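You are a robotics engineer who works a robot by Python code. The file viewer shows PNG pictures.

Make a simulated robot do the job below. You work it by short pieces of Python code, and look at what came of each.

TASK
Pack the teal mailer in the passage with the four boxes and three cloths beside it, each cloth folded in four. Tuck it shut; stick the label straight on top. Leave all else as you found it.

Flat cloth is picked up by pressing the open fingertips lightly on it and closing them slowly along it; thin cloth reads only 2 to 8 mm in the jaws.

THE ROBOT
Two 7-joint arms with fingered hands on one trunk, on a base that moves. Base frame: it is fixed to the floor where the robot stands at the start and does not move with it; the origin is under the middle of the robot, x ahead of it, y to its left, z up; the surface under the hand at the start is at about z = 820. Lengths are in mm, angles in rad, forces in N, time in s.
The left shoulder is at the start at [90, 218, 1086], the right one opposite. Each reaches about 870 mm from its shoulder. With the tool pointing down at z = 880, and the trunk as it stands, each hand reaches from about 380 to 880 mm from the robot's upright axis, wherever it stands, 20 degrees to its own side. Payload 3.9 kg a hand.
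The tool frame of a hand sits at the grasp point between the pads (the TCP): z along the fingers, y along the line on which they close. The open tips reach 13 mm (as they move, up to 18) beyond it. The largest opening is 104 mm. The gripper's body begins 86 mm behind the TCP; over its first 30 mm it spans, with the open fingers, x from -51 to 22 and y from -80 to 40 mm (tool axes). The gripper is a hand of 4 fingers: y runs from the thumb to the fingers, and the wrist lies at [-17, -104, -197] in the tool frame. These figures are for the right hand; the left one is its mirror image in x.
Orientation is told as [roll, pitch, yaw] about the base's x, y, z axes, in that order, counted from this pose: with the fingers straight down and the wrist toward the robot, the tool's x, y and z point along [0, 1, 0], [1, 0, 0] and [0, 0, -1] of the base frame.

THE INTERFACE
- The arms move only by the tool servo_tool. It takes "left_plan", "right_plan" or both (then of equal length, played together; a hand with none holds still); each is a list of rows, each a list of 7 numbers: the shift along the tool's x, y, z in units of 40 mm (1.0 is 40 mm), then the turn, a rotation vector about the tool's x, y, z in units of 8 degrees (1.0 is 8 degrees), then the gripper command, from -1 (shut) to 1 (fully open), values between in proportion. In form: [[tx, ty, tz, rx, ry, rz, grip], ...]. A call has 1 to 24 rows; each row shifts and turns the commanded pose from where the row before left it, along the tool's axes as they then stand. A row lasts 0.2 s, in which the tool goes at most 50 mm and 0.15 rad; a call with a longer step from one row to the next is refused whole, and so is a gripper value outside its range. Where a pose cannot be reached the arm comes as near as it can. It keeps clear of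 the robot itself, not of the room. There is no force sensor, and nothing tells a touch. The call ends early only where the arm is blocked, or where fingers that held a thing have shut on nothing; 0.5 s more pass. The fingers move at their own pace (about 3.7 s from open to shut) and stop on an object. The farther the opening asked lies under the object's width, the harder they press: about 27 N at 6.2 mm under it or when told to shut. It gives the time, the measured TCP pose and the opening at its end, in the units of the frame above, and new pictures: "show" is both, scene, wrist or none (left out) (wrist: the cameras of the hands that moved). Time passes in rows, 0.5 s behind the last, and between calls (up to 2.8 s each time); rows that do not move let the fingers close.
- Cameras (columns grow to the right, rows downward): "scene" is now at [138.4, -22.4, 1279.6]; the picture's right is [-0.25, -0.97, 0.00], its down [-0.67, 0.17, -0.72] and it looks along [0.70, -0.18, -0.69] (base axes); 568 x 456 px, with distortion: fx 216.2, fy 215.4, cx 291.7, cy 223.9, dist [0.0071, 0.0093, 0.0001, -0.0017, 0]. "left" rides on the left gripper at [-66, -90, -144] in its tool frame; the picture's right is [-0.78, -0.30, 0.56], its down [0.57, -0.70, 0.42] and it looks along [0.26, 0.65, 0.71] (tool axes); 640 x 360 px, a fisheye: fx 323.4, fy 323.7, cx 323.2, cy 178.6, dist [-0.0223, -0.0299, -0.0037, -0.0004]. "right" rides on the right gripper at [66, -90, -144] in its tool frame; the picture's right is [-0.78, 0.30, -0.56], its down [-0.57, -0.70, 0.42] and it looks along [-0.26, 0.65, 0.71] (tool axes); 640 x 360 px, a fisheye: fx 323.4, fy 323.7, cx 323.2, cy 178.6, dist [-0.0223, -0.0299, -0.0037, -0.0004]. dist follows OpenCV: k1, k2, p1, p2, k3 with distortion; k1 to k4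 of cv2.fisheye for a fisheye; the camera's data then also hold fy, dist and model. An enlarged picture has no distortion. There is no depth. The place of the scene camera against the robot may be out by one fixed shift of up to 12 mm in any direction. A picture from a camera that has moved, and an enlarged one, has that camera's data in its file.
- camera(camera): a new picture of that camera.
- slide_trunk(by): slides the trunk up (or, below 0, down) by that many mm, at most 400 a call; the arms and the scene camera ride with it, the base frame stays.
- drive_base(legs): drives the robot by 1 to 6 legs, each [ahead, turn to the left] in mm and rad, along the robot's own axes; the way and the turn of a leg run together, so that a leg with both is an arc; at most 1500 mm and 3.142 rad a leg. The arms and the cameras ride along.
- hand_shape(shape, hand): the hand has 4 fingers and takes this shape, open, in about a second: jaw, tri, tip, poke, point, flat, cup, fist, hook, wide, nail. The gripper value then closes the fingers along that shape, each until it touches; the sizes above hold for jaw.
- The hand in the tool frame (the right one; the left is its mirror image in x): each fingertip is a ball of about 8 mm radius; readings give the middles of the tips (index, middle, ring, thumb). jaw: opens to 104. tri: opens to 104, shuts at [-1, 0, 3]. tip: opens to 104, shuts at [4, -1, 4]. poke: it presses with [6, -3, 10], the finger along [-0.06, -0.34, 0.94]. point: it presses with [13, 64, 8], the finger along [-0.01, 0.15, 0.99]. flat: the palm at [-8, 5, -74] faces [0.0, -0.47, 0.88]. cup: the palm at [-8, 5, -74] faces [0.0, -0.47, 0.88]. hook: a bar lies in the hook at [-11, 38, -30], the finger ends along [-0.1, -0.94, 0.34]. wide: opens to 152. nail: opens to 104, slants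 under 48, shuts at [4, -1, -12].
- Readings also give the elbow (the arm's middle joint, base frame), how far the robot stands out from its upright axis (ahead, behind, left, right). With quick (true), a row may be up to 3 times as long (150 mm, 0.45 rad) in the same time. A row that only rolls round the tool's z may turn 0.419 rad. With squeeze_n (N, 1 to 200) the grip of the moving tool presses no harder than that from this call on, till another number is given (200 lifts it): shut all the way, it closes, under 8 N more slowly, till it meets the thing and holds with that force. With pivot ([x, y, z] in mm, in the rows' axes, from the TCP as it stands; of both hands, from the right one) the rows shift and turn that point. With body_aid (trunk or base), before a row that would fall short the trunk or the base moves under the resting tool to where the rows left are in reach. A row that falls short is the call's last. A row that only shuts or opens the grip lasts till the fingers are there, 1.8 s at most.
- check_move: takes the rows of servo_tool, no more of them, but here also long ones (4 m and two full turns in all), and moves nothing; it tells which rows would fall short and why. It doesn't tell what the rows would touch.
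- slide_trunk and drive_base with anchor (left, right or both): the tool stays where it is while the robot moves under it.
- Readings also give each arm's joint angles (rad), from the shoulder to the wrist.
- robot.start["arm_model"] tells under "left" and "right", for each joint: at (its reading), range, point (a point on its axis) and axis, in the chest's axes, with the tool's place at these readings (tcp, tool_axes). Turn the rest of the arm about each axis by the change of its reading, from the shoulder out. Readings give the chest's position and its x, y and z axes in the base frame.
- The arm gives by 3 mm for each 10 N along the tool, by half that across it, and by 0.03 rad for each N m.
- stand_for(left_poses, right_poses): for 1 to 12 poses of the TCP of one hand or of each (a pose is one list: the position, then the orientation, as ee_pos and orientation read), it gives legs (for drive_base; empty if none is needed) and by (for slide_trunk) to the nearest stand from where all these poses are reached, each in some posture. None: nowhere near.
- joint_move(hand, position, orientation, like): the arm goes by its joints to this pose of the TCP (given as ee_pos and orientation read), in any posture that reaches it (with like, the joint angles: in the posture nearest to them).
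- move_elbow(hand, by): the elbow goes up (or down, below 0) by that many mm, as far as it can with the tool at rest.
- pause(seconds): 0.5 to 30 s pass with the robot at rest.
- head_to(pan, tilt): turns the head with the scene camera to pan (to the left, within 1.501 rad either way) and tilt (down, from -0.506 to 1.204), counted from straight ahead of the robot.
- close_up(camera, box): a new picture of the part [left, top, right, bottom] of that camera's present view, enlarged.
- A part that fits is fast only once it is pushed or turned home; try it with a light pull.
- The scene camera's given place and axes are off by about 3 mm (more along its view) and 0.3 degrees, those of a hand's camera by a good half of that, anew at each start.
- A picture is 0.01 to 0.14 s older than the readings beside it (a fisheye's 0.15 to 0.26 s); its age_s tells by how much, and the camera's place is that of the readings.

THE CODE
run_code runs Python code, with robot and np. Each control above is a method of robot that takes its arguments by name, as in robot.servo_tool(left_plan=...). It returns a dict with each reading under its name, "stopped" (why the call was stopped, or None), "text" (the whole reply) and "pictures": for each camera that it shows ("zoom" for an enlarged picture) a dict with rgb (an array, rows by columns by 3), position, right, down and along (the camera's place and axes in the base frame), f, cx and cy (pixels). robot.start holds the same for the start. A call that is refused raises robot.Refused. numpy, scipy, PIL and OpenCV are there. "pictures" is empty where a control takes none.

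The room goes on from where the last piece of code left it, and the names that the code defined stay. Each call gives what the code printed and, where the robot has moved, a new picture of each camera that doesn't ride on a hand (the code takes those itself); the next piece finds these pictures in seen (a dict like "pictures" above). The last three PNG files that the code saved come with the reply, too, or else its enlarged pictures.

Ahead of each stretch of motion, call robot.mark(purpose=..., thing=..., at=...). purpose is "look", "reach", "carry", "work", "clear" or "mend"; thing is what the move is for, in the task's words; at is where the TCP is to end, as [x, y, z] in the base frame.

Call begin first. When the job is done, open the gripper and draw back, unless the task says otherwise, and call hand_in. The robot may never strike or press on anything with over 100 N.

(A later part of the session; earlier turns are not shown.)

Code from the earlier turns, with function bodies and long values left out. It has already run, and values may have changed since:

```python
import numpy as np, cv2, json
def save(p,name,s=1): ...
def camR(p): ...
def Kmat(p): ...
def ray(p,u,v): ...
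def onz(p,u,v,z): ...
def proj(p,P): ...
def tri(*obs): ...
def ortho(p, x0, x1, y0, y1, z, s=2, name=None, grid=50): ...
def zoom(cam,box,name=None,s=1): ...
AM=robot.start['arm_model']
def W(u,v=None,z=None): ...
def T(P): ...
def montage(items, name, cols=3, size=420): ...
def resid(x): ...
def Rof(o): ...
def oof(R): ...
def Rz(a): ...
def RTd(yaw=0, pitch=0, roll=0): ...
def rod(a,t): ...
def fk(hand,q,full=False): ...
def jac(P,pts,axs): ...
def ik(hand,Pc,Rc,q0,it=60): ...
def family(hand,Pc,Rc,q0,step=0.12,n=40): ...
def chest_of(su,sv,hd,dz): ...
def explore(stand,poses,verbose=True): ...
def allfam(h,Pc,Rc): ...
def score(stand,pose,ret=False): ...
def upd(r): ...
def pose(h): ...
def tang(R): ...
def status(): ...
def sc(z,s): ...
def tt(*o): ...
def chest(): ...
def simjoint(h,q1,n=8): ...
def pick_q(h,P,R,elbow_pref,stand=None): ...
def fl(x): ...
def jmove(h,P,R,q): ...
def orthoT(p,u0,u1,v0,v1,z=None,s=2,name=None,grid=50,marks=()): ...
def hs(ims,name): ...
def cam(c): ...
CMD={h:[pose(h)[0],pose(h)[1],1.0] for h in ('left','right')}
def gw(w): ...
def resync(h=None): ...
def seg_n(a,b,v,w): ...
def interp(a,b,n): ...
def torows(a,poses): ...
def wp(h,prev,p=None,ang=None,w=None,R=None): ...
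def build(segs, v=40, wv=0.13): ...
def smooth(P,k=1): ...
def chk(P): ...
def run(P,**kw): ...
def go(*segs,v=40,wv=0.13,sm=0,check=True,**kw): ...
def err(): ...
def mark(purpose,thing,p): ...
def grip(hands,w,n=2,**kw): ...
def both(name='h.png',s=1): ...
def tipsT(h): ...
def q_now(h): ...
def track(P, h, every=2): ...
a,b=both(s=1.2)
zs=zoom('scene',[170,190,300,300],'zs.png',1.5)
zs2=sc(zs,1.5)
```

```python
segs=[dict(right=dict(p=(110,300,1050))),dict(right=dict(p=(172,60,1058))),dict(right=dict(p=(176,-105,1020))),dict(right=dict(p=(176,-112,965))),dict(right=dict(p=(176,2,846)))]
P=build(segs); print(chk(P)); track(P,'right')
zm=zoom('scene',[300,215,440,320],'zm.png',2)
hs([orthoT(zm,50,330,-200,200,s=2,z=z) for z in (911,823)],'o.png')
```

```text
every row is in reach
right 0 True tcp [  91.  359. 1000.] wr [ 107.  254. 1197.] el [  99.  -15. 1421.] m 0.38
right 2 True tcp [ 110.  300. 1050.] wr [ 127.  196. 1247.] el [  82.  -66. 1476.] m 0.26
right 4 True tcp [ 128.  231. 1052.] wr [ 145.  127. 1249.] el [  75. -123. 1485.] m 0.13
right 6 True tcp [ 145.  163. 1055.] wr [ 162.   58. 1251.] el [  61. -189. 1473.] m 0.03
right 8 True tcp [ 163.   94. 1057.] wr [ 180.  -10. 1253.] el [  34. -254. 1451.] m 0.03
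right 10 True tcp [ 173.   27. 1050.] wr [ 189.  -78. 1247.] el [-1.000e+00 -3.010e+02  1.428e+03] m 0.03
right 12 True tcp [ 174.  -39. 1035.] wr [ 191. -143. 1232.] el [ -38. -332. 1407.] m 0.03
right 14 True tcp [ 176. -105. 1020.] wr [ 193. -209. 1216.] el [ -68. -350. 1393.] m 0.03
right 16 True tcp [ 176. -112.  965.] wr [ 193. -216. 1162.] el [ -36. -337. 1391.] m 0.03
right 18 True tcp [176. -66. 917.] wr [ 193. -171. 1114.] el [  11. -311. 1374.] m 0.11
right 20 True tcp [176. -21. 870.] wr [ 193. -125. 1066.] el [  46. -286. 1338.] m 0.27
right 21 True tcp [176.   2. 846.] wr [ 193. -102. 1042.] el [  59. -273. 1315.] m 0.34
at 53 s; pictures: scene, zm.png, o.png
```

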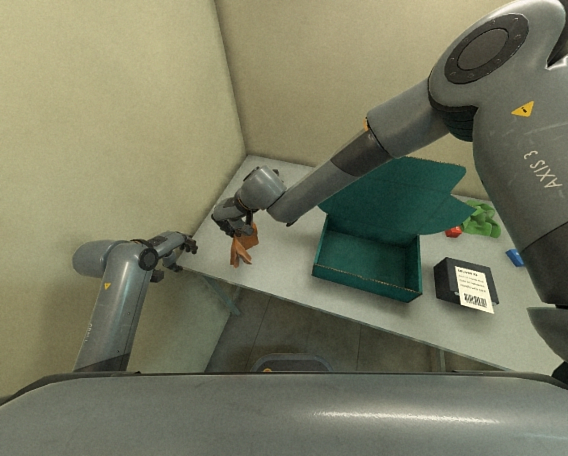

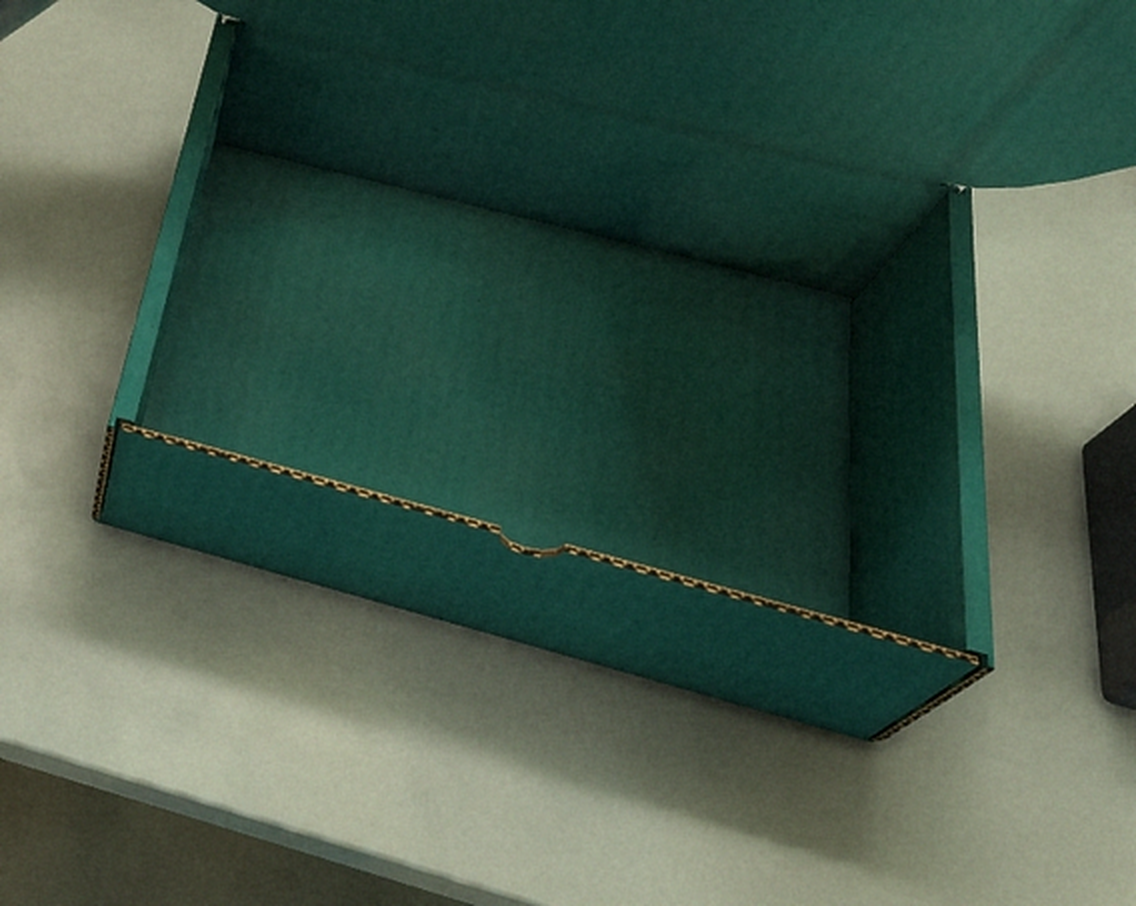

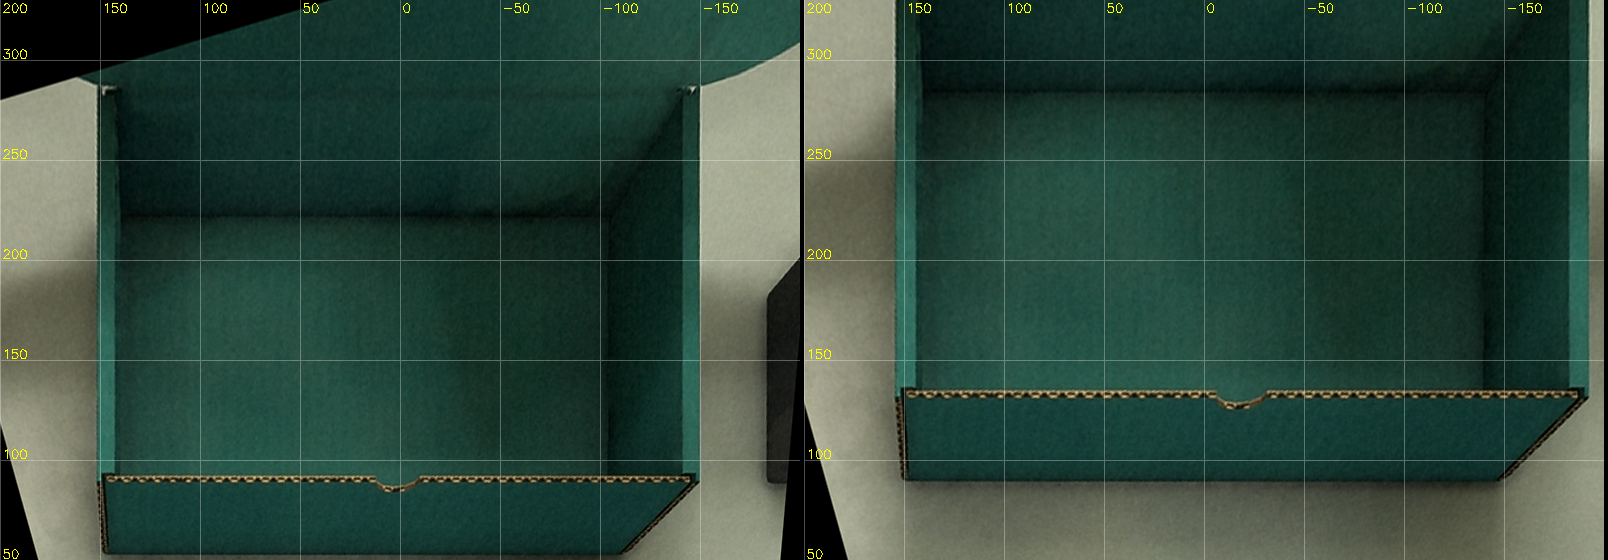

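```python
def q_elbow(h,dz):
    C,RC=chest(); P,R=pose(h); q=q_now(h)
    fam=family(h,RC.T@(P-C),RC.T@R,q,step=0.05,n=120); z0=fk(h,q,True)[2][3][2]
    i0=int(np.argmin([np.abs(f-q).max() for f in fam]))
    zs_=np.array([fk(h,f,True)[2][3][2] for f in fam]); cost=np.abs(zs_-z0-dz)+0.2*np.abs(np.arange(len(fam))-i0)
    return fam[int(np.argmin(cost))]
def track(P,h,every=2,q=None):
    C,RC=chest(); q=q_now(h) if q is None else q; lo,hi=np.array(AM[h]['range']).T
    for i,p in enumerate(P[h]):
        q,ok=ik(h,RC.T@(p[0]-C),RC.T@p[1],q,30); pts=fk(h,q,True)[2]
        if i%every==0 or not ok or i==len(P[h])-1:
            m=np.minimum(q-lo,hi-q)
            print(h[0],i,ok,'tcp',T(p[0]).round(0).astype(int),'wr',T(C+RC@pts[5]).round(0).astype(int),'el',T(C+RC@pts[3]).round(0).astype(int),'m',m.min().round(2),'j',m.argmin()+1,q.round(1))
    return q
track(P,'right',3); print()
track(P,'right',3,q_elbow('right',-250));
```

```text
r 0 True tcp [  91  359 1000] wr [ 107  254 1197] el [  99  -15 1421] m 0.38 j 3 [ 1.9  0.5 -2.2  1.9  0.7 -0.1  1.3]
r 3 True tcp [ 119  266 1051] wr [ 136  161 1248] el [  80  -95 1480] m 0.2 j 3 [ 2.1  0.8 -2.4  2.1  0.6  0.   1.3]
r 6 True tcp [ 145  163 1055] wr [ 162   58 1251] el [  61 -189 1473] m 0.03 j 3 [ 2.1  1.1 -2.5  2.1 -0.   0.2  1.6]
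r 9 True tcp [ 172   60 1058] wr [ 189  -44 1254] el [  17 -279 1441] m 0.03 j 3 [ 2.1  1.5 -2.5  2.  -0.4  0.5  1.7]
r 12 True tcp [ 174  -39 1035] wr [ 191 -143 1232] el [ -38 -332 1407] m 0.03 j 3 [ 2.   1.8 -2.5  2.  -0.6  0.7  1.6]
r 15 True tcp [ 176 -108  992] wr [ 193 -213 1189] el [ -53 -344 1393] m 0.03 j 3 [ 1.8  1.8 -2.5  1.9 -0.5  0.7  1.3]
r 18 True tcp [176 -66 917] wr [ 193 -171 1114] el [  11 -311 1374] m 0.11 j 3 [ 1.5  1.6 -2.5  1.9 -0.1  0.5  1. ]
r 21 True tcp [176   2 846] wr [ 193 -102 1042] el [  59 -273 1315] m 0.34 j 3 [ 1.3  1.3 -2.2  1.8  0.1  0.3  0.9]

r 0 True tcp [  91  359 1000] wr [ 107  254 1197] el [  77  -94 1153] m 0.61 j 4 [ 0.9  0.5 -1.1  1.9  0.9 -1.1  0.2]
r 3 True tcp [ 119  266 1051] wr [ 136  161 1248] el [  77 -179 1180] m 0.36 j 4 [ 0.8  0.8 -0.9  2.2  1.1 -1.2  0.1]
r 6 True tcp [ 145  163 1055] wr [ 162   58 1251] el [  39 -269 1209] m 0.22 j 4 [ 0.7  1.1 -0.7  2.3  1.3 -1.1 -0.1]
r 9 True tcp [ 172   60 1058] wr [ 189  -44 1255] el [ -14 -333 1260] m 0.22 j 4 [ 0.4  1.4 -0.5  2.3  1.7 -1.  -0.4]
r 12 True tcp [ 174  -39 1035] wr [ 191 -143 1232] el [ -67 -364 1326] m 0.28 j 4 [ 0.1  1.7 -0.2  2.2  2.  -0.9 -0.8]
r 15 True tcp [ 176 -108  992] wr [ 193 -213 1189] el [ -86 -369 1337] m 0.42 j 4 [-0.2  1.7 -0.1  2.1  2.2 -0.9 -1.1]
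r 18 True tcp [176 -66 917] wr [ 193 -171 1114] el [ -70 -361 1252] m 0.45 j 4 [ 0.   1.4 -0.4  2.1  1.8 -0.8 -1. ]
r 21 True tcp [176   2 846] wr [ 193 -102 1043] el [ -47 -324 1177] m 0.56 j 4 [ 0.2  1.2 -0.7  2.   1.5 -0.8 -0.8]
at 53 s; pictures: none, as the robot has not moved
```

```python
mark('carry','orange cloth',(185,-5,846))
upd(robot.move_elbow(hand='right',by=-250)); status(); resync('right'); CMD['right'][1]=RTd(90)
segs=[dict(right=dict(p=(115,290,1052))),dict(right=dict(p=(180,70,1058))),dict(right=dict(p=(185,-60,1035))),dict(right=dict(p=(185,-85,1000)),v=25),dict(right=dict(p=(185,-108,966)),v=20),dict(n=1)]
P=smooth(build(segs),1); print(chk(P)); track(P,'right',5)
run(P); status()
b=cam('right'); save(b,'r.png',1.6)
zs=zoom('scene',[300,190,460,320],'zs.png',1.6)
```

```text
t 54.7 stopped None
left T [ -9.5 520.  905.1] ypr [ 0.   0.2 -0.2] grip 43.2 jaw elbow [-422.  387. 1037.] q [-0.39  0.31  0.07  2.26  0.51 -1.25 -0.25]
right T [ 81.8 388.2 974.2] ypr [90.1 -0.2 -0.2] grip 0.0 jaw elbow [  75.  -68. 1152.] q [ 0.93  0.39 -1.19  1.79  0.87 -1.01  0.22]
base [-316.   91.] 16.9 chest z 1300.7 out [520.0, 240.0, 400.0, 320.0]
every row is in reach
r 0 True tcp [ 90 364 994] wr [ 107  259 1190] el [  81  -90 1160] m 0.63 j 4 [ 0.9  0.5 -1.2  1.9  0.9 -1.   0.2]
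r 5 True tcp [ 137  217 1054] wr [ 153  112 1251] el [  67 -226 1205] m 0.29 j 4 [ 0.8  1.  -0.9  2.2  1.2 -1.1  0. ]
r 10 True tcp [ 181   37 1052] wr [ 198  -67 1249] el [ -21 -341 1286] m 0.25 j 4 [ 0.5  1.5 -0.5  2.3  1.8 -0.9 -0.5]
r 15 True tcp [ 185  -84 1002] wr [ 202 -188 1198] el [ -68 -362 1342] m 0.4 j 4 [ 0.1  1.7 -0.4  2.1  2.2 -0.8 -1.1]
r 19 True tcp [ 185 -108  966] wr [ 202 -212 1163] el [ -70 -365 1326] m 0.47 j 4 [ 0.1  1.7 -0.4  2.   2.2 -0.8 -1.2]
t 59.3 stopped None
left T [ -9.5 520.1 905.2] ypr [ 0.   0.2 -0.1] grip 43.2 jaw elbow [-423.  386. 1039.] q [-0.39  0.31  0.07  2.25  0.51 -1.24 -0.25]
right T [ 184.2 -108.5  966.2] ypr [90.1  0.2 -0.1] grip 0.0 jaw elbow [ -71. -365. 1327.] q [ 0.04  1.69 -0.41  2.05  2.14 -0.81 -1.16]
base [-316.   91.] 16.9 chest z 1302.2 out [490.0, 240.0, 400.0, 580.0]
at 60 s; pictures: scene, r.png, zs.png
```

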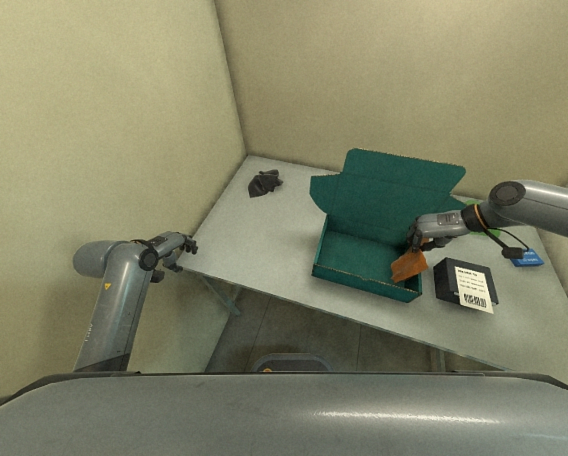

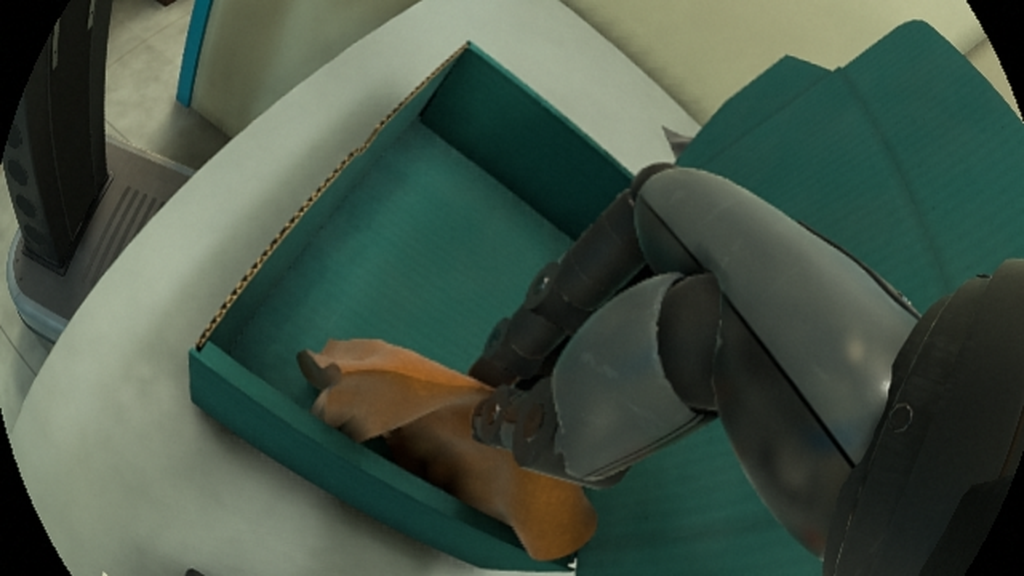

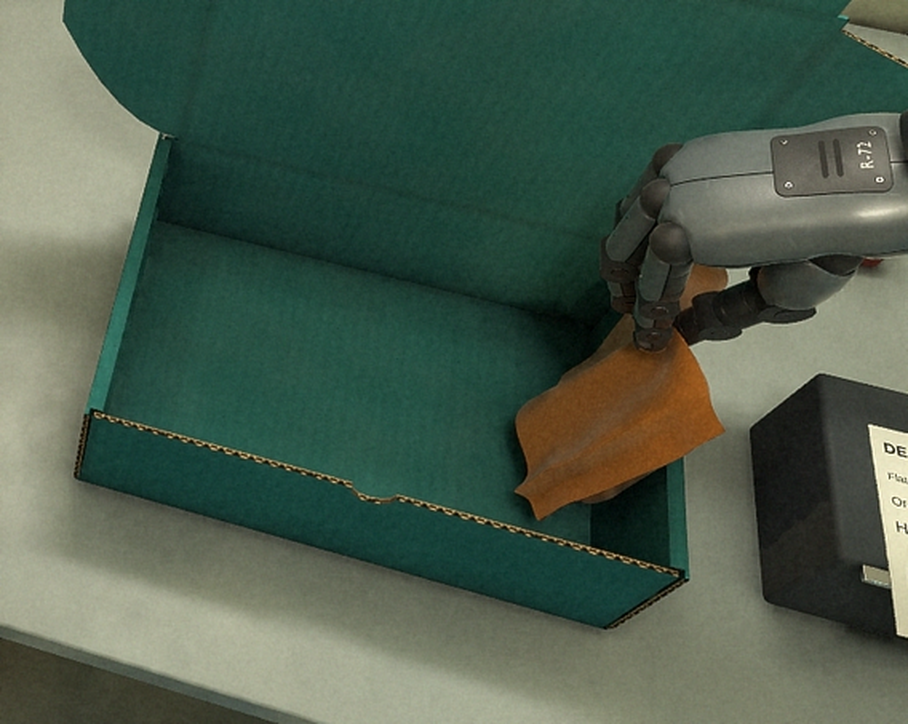

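```python
go(dict(right=dict(p=(185,-92,950)),n=2),dict(right=dict(p=(185,2,848)),n=9),dict(n=1)); err()
b=cam('right'); save(b,'r.png',1.6)
zs=zoom('scene',[300,200,440,312],'zs.png',1.6)
```

```text
left meas-cmd [0.4 0.  0.3] rot [-0.11  0.23  0.01] w 43.2 tips [[-8.9, 29.0, 4.2], [11.6, 28.7, 3.4], [32.5, 30.4, 0.1], [0.0, -31.3, 3.4]]
right meas-cmd [-1.  -0.1  0.8] rot [-0.11 -0.23  0.08] w 0.0 tips [[7.2, 2.2, 3.8], [-10.7, 3.0, 5.4], [-28.7, 1.1, 0.9], [-0.8, -11.9, 2.8]]
at 62 s; pictures: scene, r.png, zs.png
```

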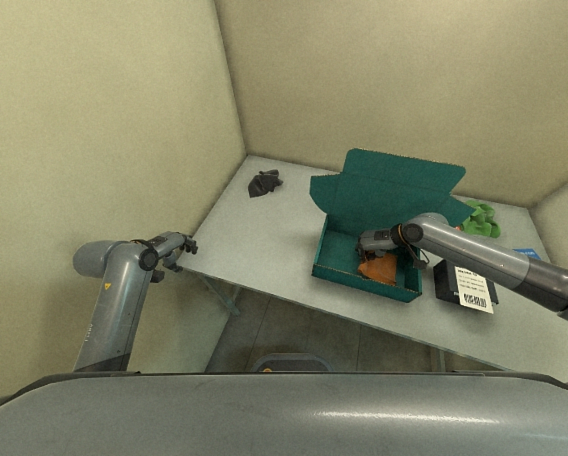

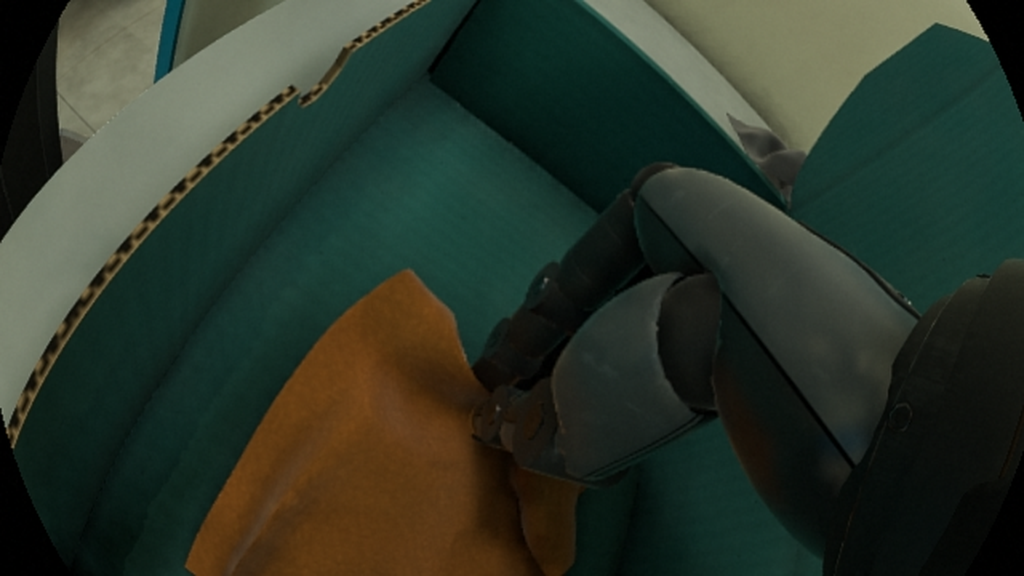

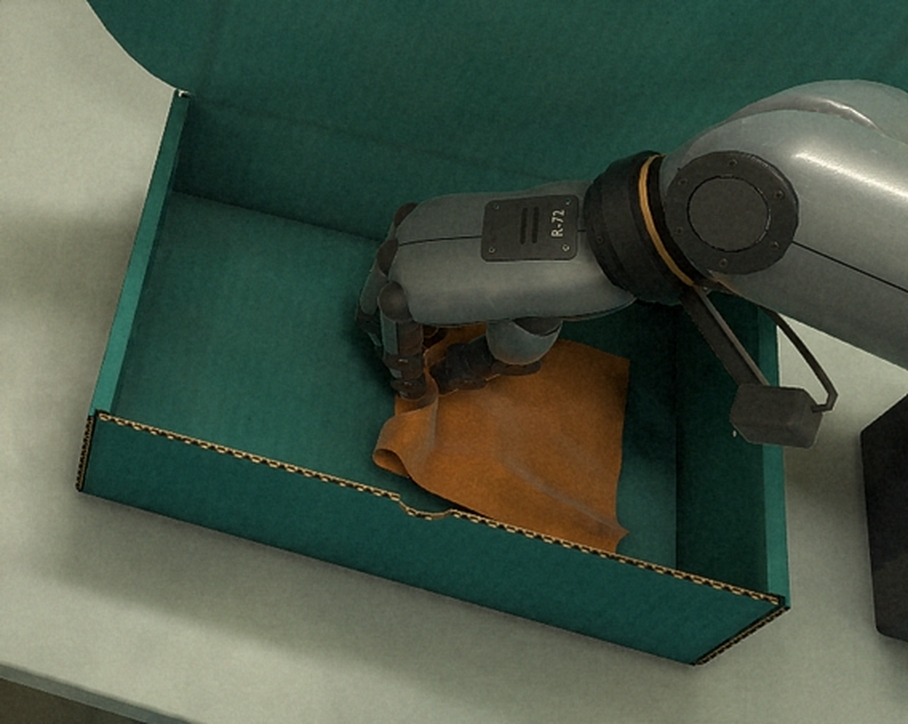

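```python
mark('clear','orange cloth',(170,60,990))
go(dict(right=dict(p=(185,12,850),w=32),n=5),dict(n=2),dict(right=dict(p=(183,20,900),w=36),n=2),dict(right=dict(p=(170,50,975)),n=3),dict(n=1)); status()
b=cam('right'); save(b,'r.png',1.6)
zs=zoom('scene',[335,225,425,297],'zs.png',1.6)
hs([orthoT(p,70,300,-170,100,s=2.5,z=826) for p in (b,zs)],'o.png')
```

```text
t 65.3 stopped None
left T [ -9.4 520.1 905.3] ypr [ 0.   0.2 -0.1] grip 43.2 jaw elbow [-423.  387. 1038.] q [-0.39  0.31  0.07  2.25  0.51 -1.25 -0.25]
right T [169.5  49.2 975.5] ypr [90.1  0.3 -0.3] grip 36.0 jaw elbow [ -21. -334. 1240.] q [ 0.38  1.35 -0.67  2.23  1.53 -0.87 -0.51]
base [-316.   91.] 16.9 chest z 1301.8 out [510.0, 240.0, 400.0, 570.0]
at 65 s; pictures: scene, r.png, zs.png, o.png
```

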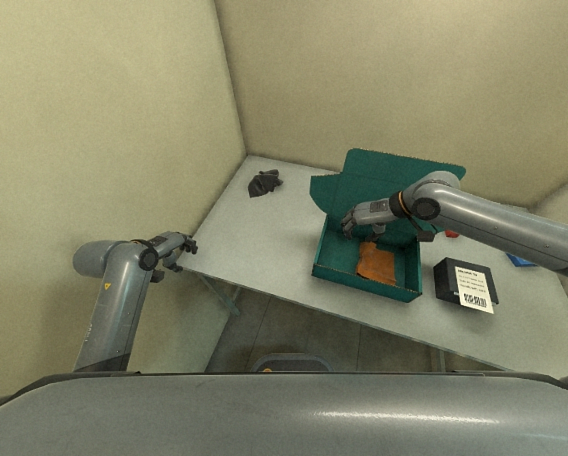

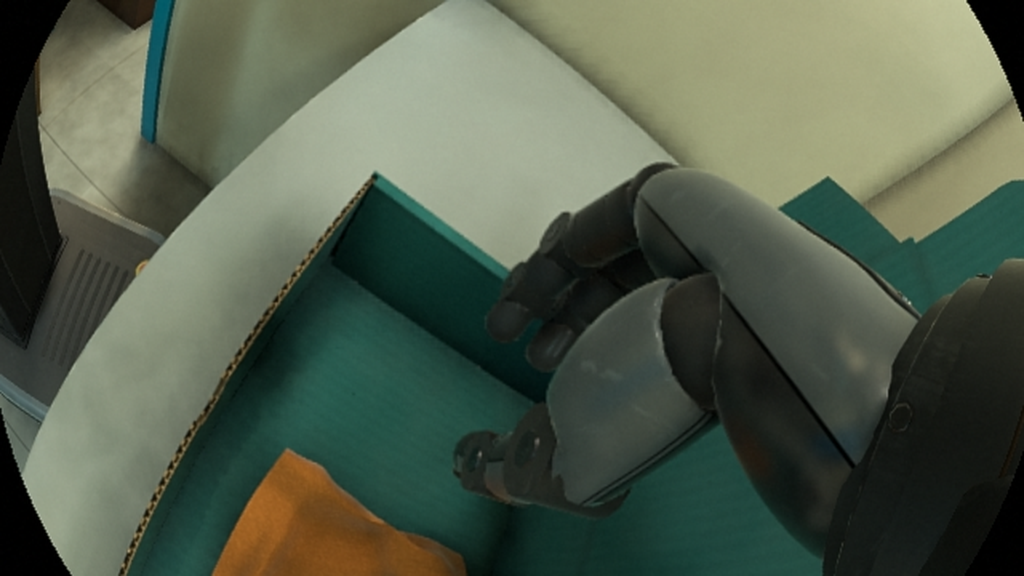

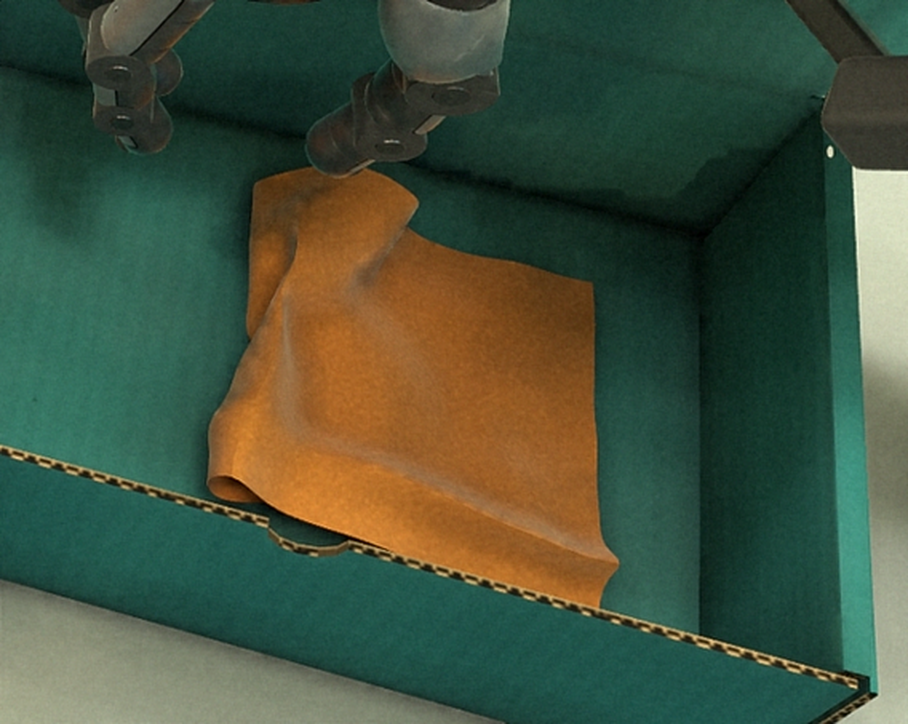

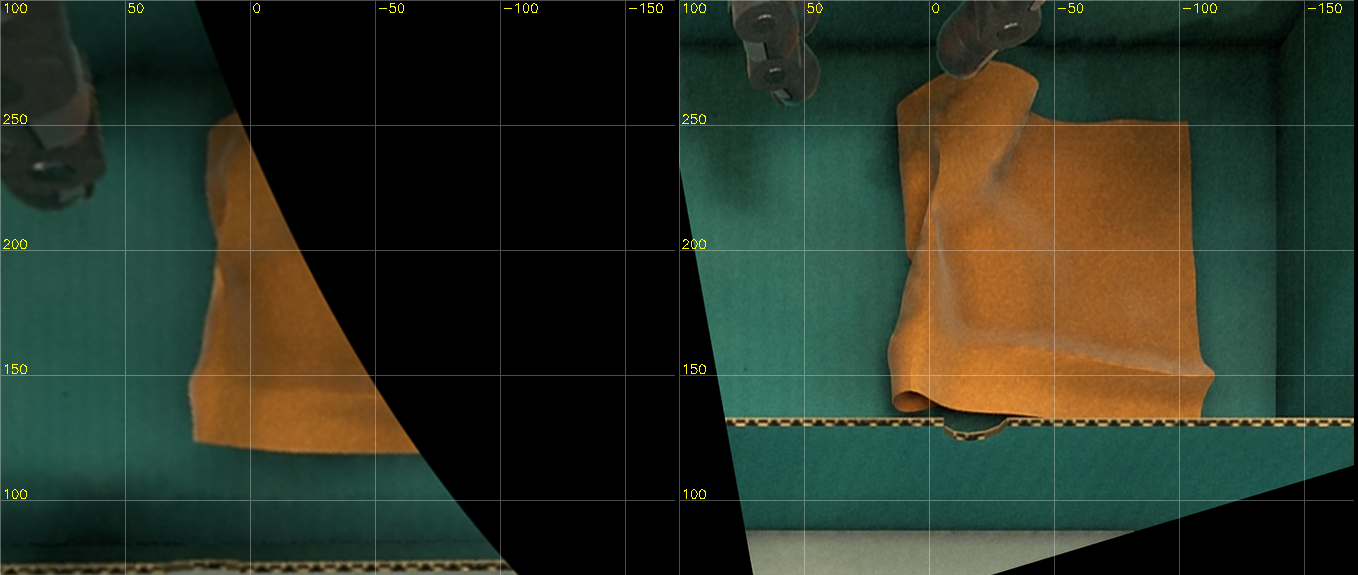

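```python
segs=[dict(left=dict(p=(150,495,930),ang=(0,-5),w=30),right=dict(p=(140,150,1000),ang=(70,))),dict(left=dict(p=(320,484,905),ang=(-10,-5)),right=dict(p=(110,260,990),ang=(40,),w=44)),dict(n=1)]
P=smooth(build(segs),1); print(chk(P)); track(P,'left',3); track(P,'right',3)
```

```text
every row is in reach
l 0 True tcp [ 22 515 910] wr [ -86  532 1105] el [-398  392 1031] m 0.31 j 4 [-0.3  0.3  0.   2.2  0.5 -1.2 -0.2]
l 3 True tcp [118 500 925] wr [   0  517 1114] el [-319  407 1022] m 0.5 j 4 [-0.   0.3 -0.1  2.   0.4 -1.2 -0.1]
l 6 True tcp [218 491 920] wr [  98  516 1107] el [-232  422 1037] m 0.66 j 2 [ 0.2  0.3 -0.1  1.7  0.4 -1.1 -0.1]
l 9 True tcp [312 485 906] wr [ 195  522 1093] el [-143  430 1082] m 0.65 j 2 [ 0.6  0.3 -0.2  1.2  0.5 -1.  -0.3]
l 10 True tcp [320 484 905] wr [ 203  521 1092] el [-134  429 1088] m 0.65 j 2 [ 0.6  0.2 -0.2  1.2  0.5 -1.  -0.3]
r 0 True tcp [164  70 980] wr [ 173  -35 1177] el [ -16 -328 1232] m 0.25 j 4 [ 0.4  1.3 -0.7  2.3  1.4 -0.9 -0.3]
r 3 True tcp [146 130 995] wr [ 133   25 1192] el [   0 -301 1195] m 0.17 j 4 [ 0.4  1.2 -0.8  2.3  1.  -0.9  0.2]
r 6 True tcp [128 194 996] wr [  87   97 1193] el [  14 -242 1138] m 0.2 j 4 [ 0.5  0.9 -0.9  2.3  0.5 -1.2  0.6]
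r 9 True tcp [112 254 990] wr [  42  174 1187] el [  18 -162 1097] m 0.33 j 4 [ 0.6  0.6 -1.1  2.2  0.2 -1.5  1. ]
r 10 True tcp [110 260 990] wr [  41  180 1187] el [  19 -156 1096] m 0.35 j 4 [ 0.6  0.6 -1.1  2.2  0.2 -1.5  1. ]
at 65 s; pictures: scene
```

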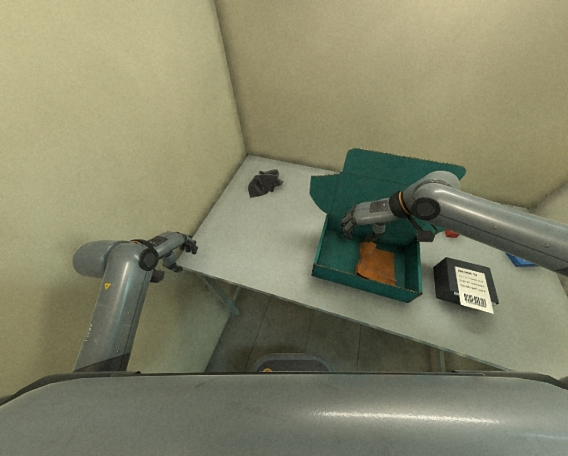

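```python
zg=zoom('scene',[240,160,290,205])
mark('reach','grey cloth',(362,478,830))
go(dict(left=dict(p=(150,495,925),ang=(0,0),w=34)),dict(left=dict(p=(325,482,890),ang=(0,0))),dict(n=1),sm=1); status()
a=cam('left'); save(a,'l.png',1.6)
MM=montage([('left',330,130,90),('left',590,60,60)],'m.png',cols=2,size=700)
hs([orthoT(p,300,600,340,560,s=2.5,z=819) for p in (a,zg)],'o.png')
```

```text
t 68.0 stopped None
left T [324.7 481.6 890.3] ypr [-0.2  0.3  0.2] grip 36.0 jaw elbow [-120.  424. 1096.] q [ 0.65  0.24 -0.26  1.06  0.4  -0.98 -0.01]
right T [169.1  49.4 975.3] ypr [90.1  0.2 -0.3] grip 36.0 jaw elbow [ -20. -332. 1240.] q [ 0.38  1.35 -0.67  2.23  1.53 -0.87 -0.51]
base [-316.   91.] 16.9 chest z 1301.7 out [790.0, 240.0, 330.0, 570.0]
at 68 s; pictures: scene, l.png, m.png, o.png
```

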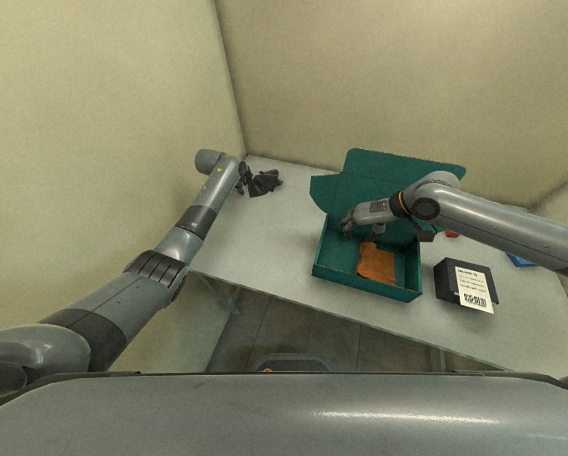

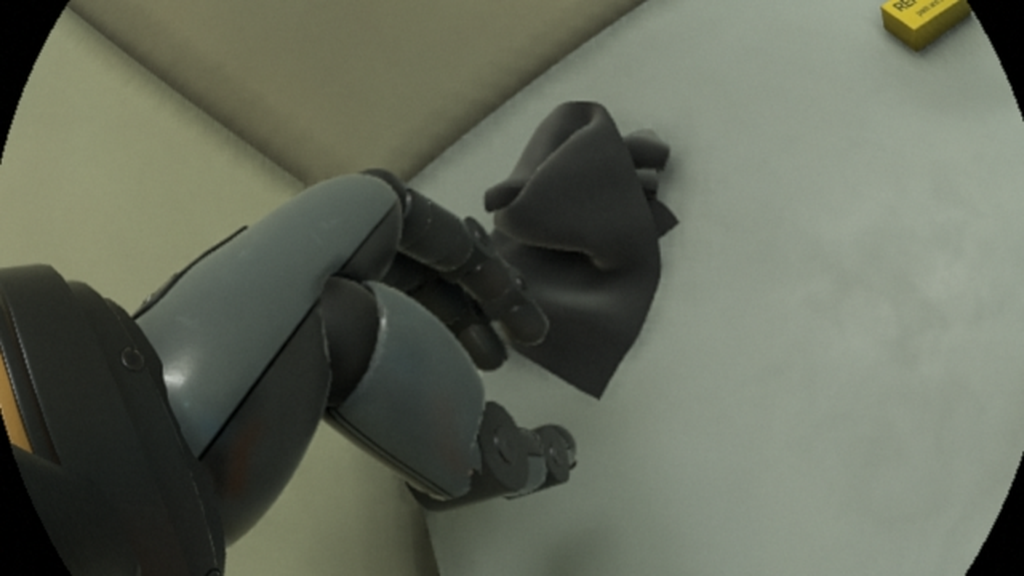

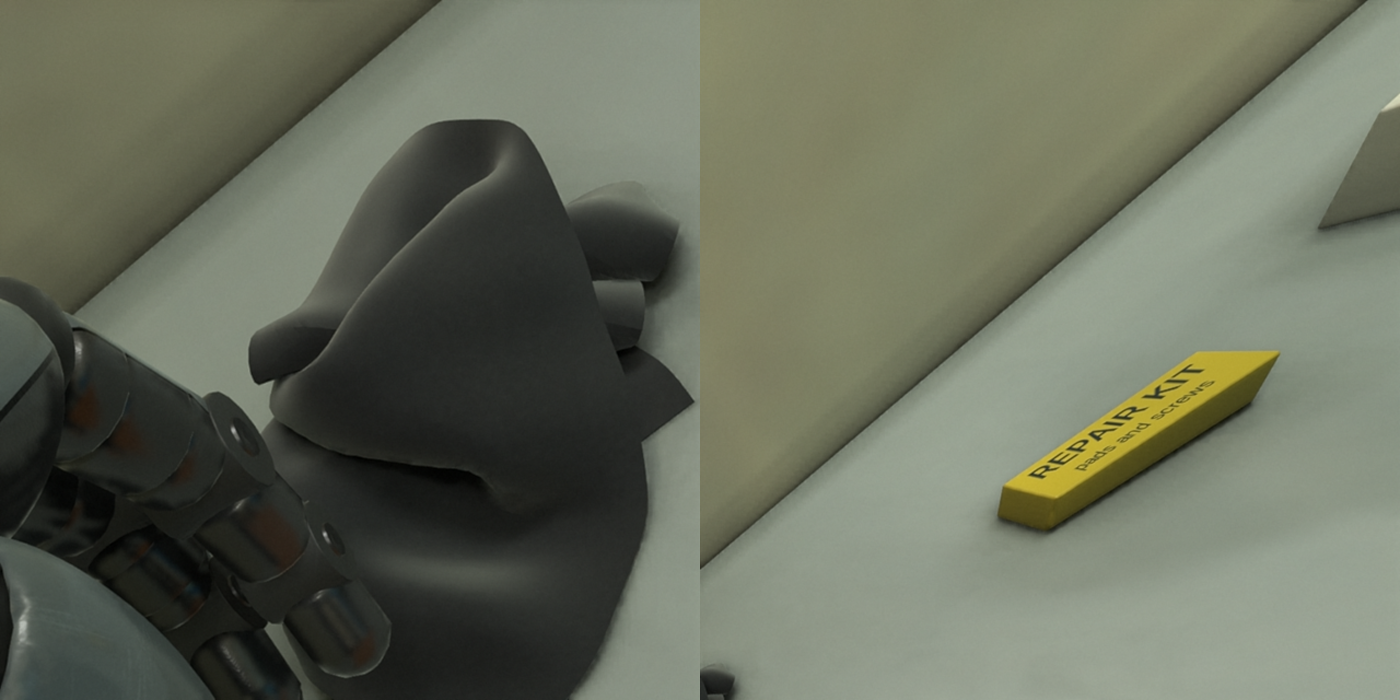

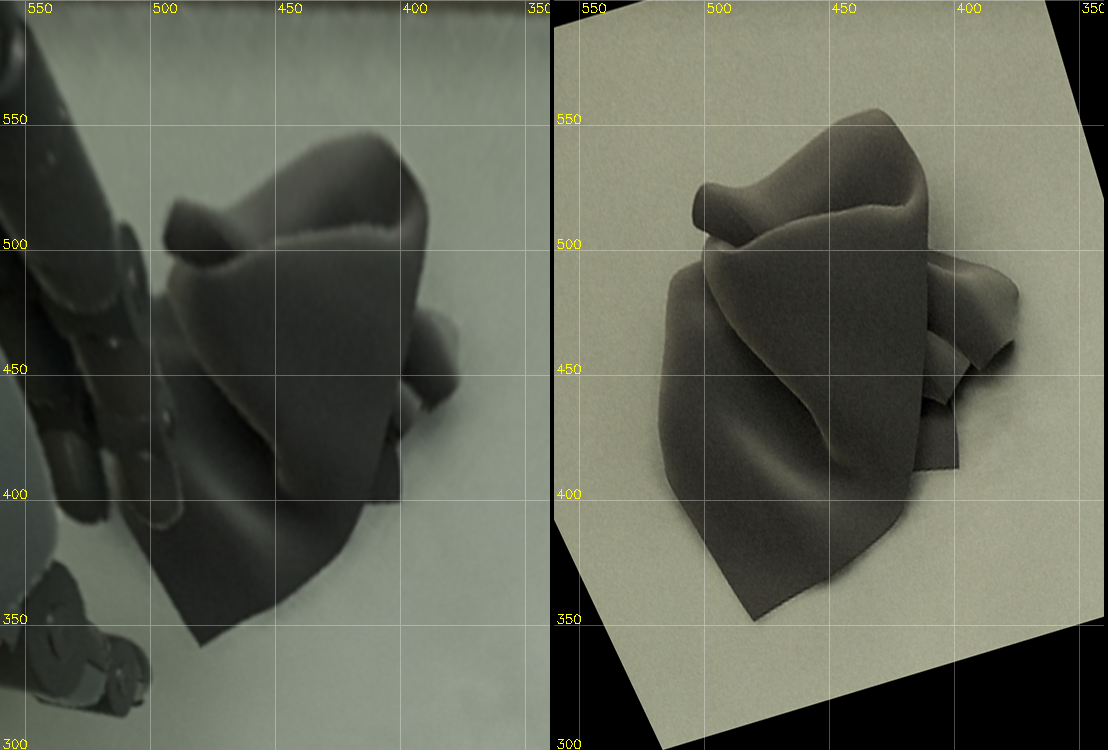

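```python
def touch(h,u,v,z0,give=3.5,zmin=818):
    # descend to z0, then on until the arm gives by about `give`
    go({h:dict(p=(u,v,z0+7)),'n':1,'v':25},{h:dict(p=(u,v,z0)),'n':2},dict(n=1)); z=z0
    for i in range(4):
        g=pose(h)[0][2]-CMD[h][0][2]; print('z',round(z,1),'give',round(g,1))
        if g>give-0.8: break
        z-= (give-g) if g>1.0 else give+0.5
        if z<zmin: break
        go({h:dict(p=(u,v,z)),'n':2})
go(dict(left=dict(p=(368,474,850),ang=(-12,0.7),w=26),n=4))
touch('left',368,474,826.5); err()
a=cam('left'); save(a,'l.png',1.6)
hs([orthoT(a,300,500,380,560,s=3,z=819,marks=tipsT('left'))],'o.png')
```

```text
NOT RUN: left hand would fall short: row 4 (row 4: the arm is stretched; short by 7.0 mm and 0.017 rad; the last pose is in reach with the trunk moved by -50.0 mm; with body_aid the robot looks for a place from which the rows are in reach)
left fingertips at the last pose, as now bent (base frame): [[943.0, 286.0, 846.0], [949.0, 305.0, 846.0], [956.0, 325.0, 850.0], [898.0, 311.0, 848.0]]
Traceback (most recent call last):
  File "code42", line 11, in <module>
    go(dict(left=dict(p=(368,474,850),ang=(-12,0.7),w=26),n=4))
    ~~^^^^^^^^^^^^^^^^^^^^^^^^^^^^^^^^^^^^^^^^^^^^^^^^^^^^^^^^^
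  File "code18", line 54, in go
    if c!='every row is in reach': print('NOT RUN:',c); raise RuntimeError('reach')
                                                        ^^^^^^^^^^^^^^^^^^^^^^^^^^^
RuntimeError: reach
at 68 s; pictures: scene
```

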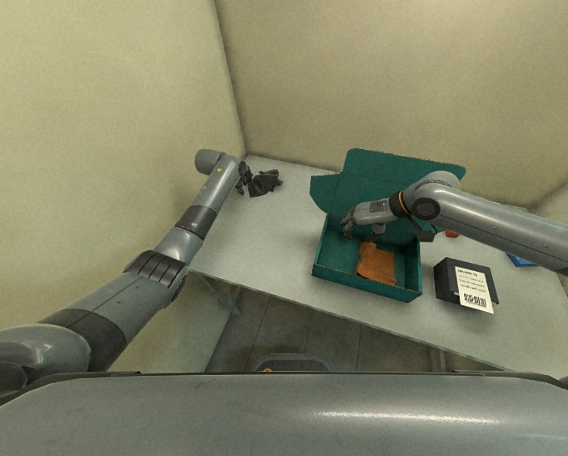

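```python
upd(robot.slide_trunk(by=-90,anchor='both')); status(); resync()
go(dict(left=dict(p=(368,474,850),ang=(-8,0.7),w=26),n=4))
touch('left',368,474,826.5); err()
a=cam('left'); save(a,'l.png',1.6)
hs([orthoT(a,300,500,380,560,s=3,z=819,marks=tipsT('left'))],'o.png')
```

```text
t 69.9 stopped None
left T [325.9 481.9 891.4] ypr [0.  0.2 0.1] grip 36.0 jaw elbow [-115.  436. 1019.] q [ 0.69  0.28 -0.22  1.25  0.41 -1.21  0.04]
right T [169.5  49.6 976.2] ypr [90.1 -0.1 -0.1] grip 36.0 jaw elbow [ -20. -340. 1198.] q [ 0.45  1.48 -0.51  2.31  1.75 -0.96 -0.46]
base [-316.   91.] 16.9 chest z 1214.3 out [790.0, 240.0, 340.0, 570.0]
z 826.5 give 2.9
left meas-cmd [-0.1  0.1  2.9] rot [ 0.11 -0.03  0.1 ] w 25.9 tips [[-9.9, 20.9, 4.0], [11.0, 21.1, 4.7], [31.3, 21.4, -0.8], [-0.2, -21.6, 3.0]]
right meas-cmd [-0.9 -0.4 -0.4] rot [ 0.06 -0.06 -0.  ] w 36.0 tips [[8.0, 25.8, 3.6], [-10.8, 25.8, 4.1], [-31.6, 25.3, 1.6], [0.7, -28.3, 3.1]]
at 72 s; pictures: scene, l.png, o.png
```

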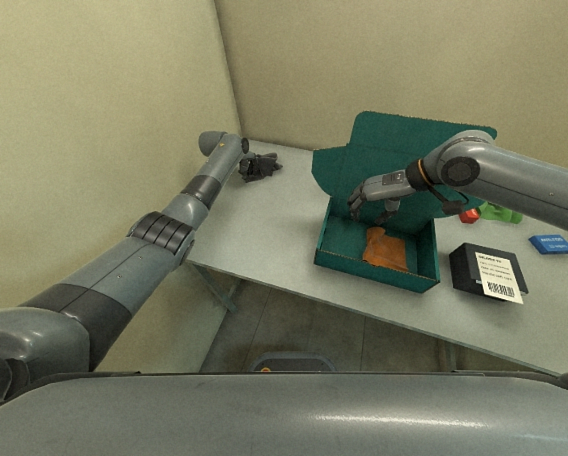

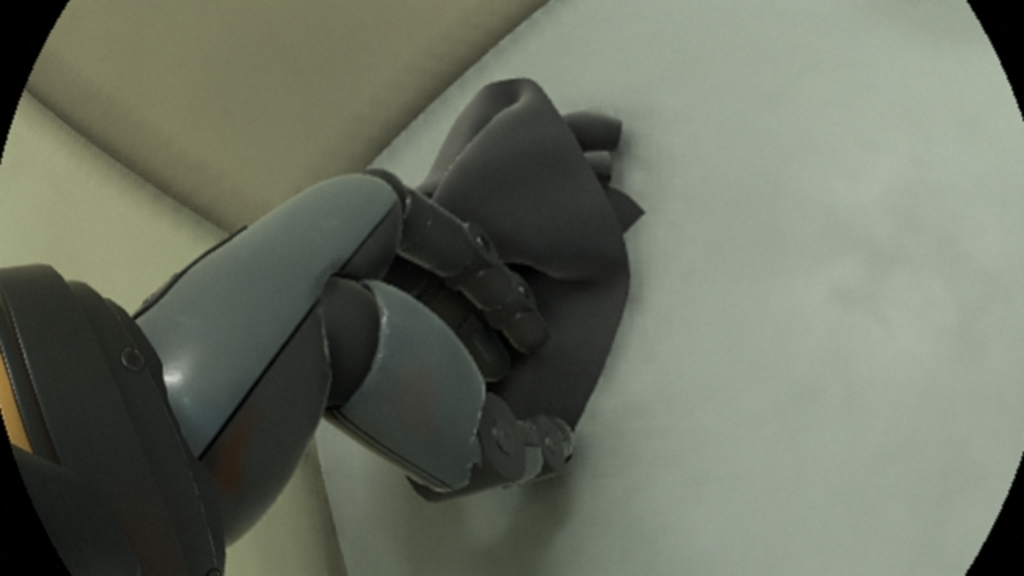

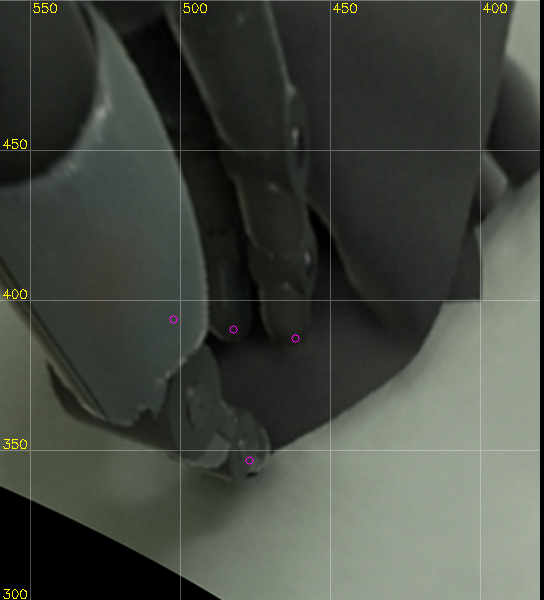

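```python
mark('work','grey cloth',(330,465,900))
go(dict(left=dict(p=(368,474,825.7)),n=1)); grip('left',0,n=2); err()
go(dict(left=dict(p=(362,474,845)),n=2),dict(left=dict(p=(330,465,900)),n=3),dict(n=1)); err()
a=cam('left'); save(a,'l.png',1.6)
zs=zoom('scene',[205,125,305,205],'zs.png',1.6)
```

```text
left meas-cmd [-0.2 -0.9  3.7] rot [ 0.14 -0.21  0.1 ] w 0.0 tips [[-7.0, -1.3, 2.9], [10.9, 0.6, 3.2], [28.4, 1.1, -0.6], [2.7, -0.7, 1.0]]
right meas-cmd [-1.  -0.6 -0.2] rot [ 0.06 -0.06 -0.  ] w 36.0 tips [[8.0, 25.8, 3.6], [-10.8, 25.8, 4.1], [-31.6, 25.3, 1.6], [0.7, -28.3, 3.1]]
left meas-cmd [ 0.  -0.6 -1.5] rot [ 0.1  -0.14 -0.13] w 0.0 tips [[-6.6, 5.7, 3.8], [10.8, 6.3, 5.3], [29.3, 3.9, 0.1], [3.4, -4.9, -1.0]]
right meas-cmd [ 0.2 -0.1 -0.7] rot [0. 0. 0.] w 36.0 tips [[8.0, 25.8, 3.6], [-10.8, 25.8, 4.1], [-31.6, 25.3, 1.6], [0.7, -28.3, 3.1]]
at 78 s; pictures: scene, l.png, zs.png
```

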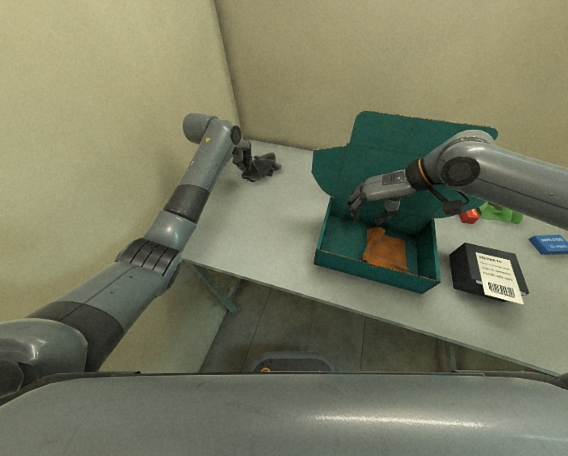

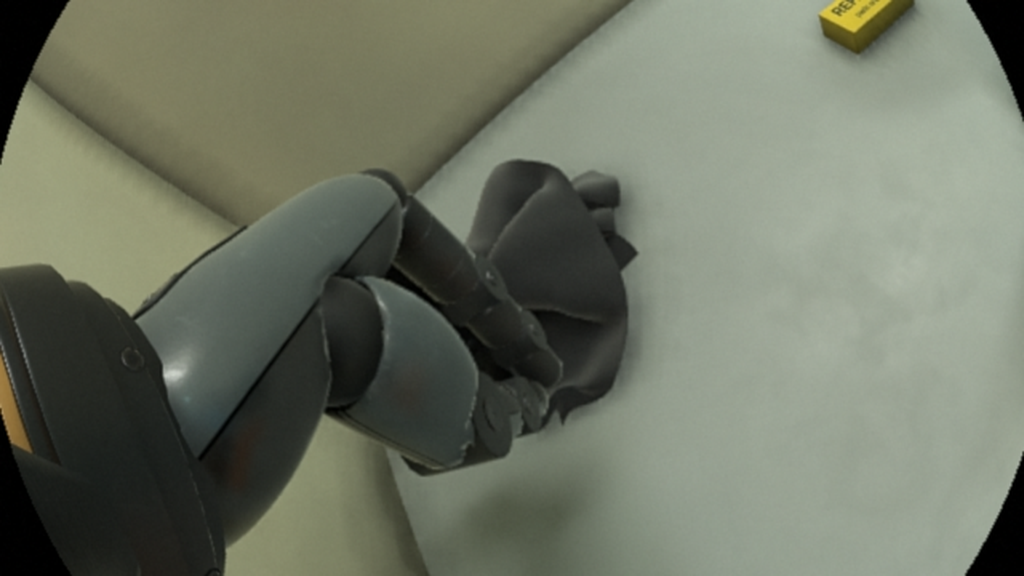

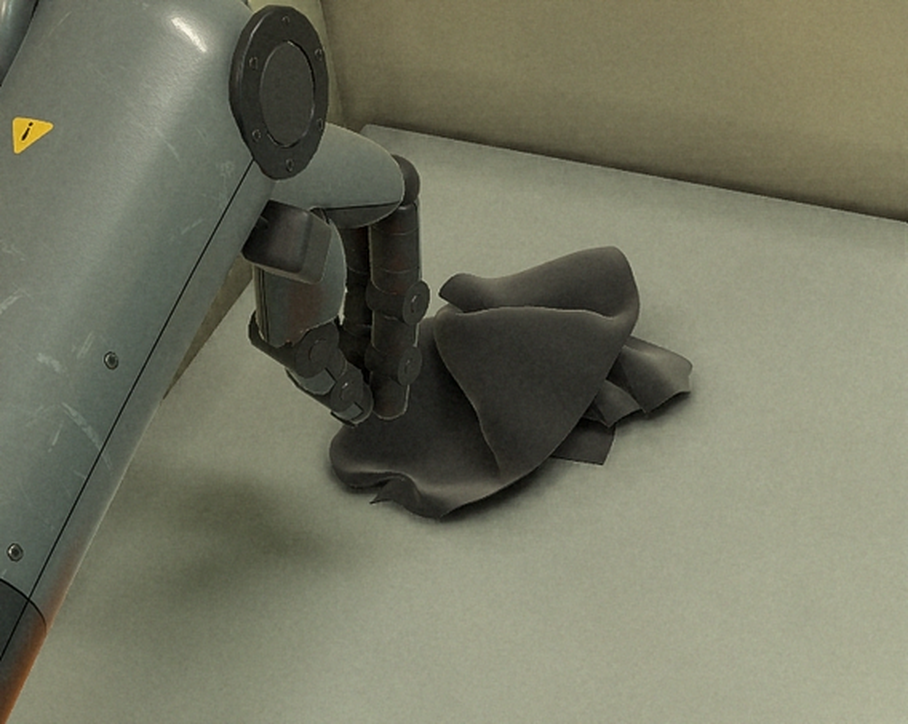

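```python
MM=montage([('left',360,240,45),('scene',251,176,14)],'m.png',cols=2,size=700)
zs=zoom('scene',[230,145,290,192])
hs([orthoT(p,320,560,360,560,s=3,z=822) for p in (a,zs)],'o.png')
```

```text
at 78 s; pictures: m.png, o.png
```

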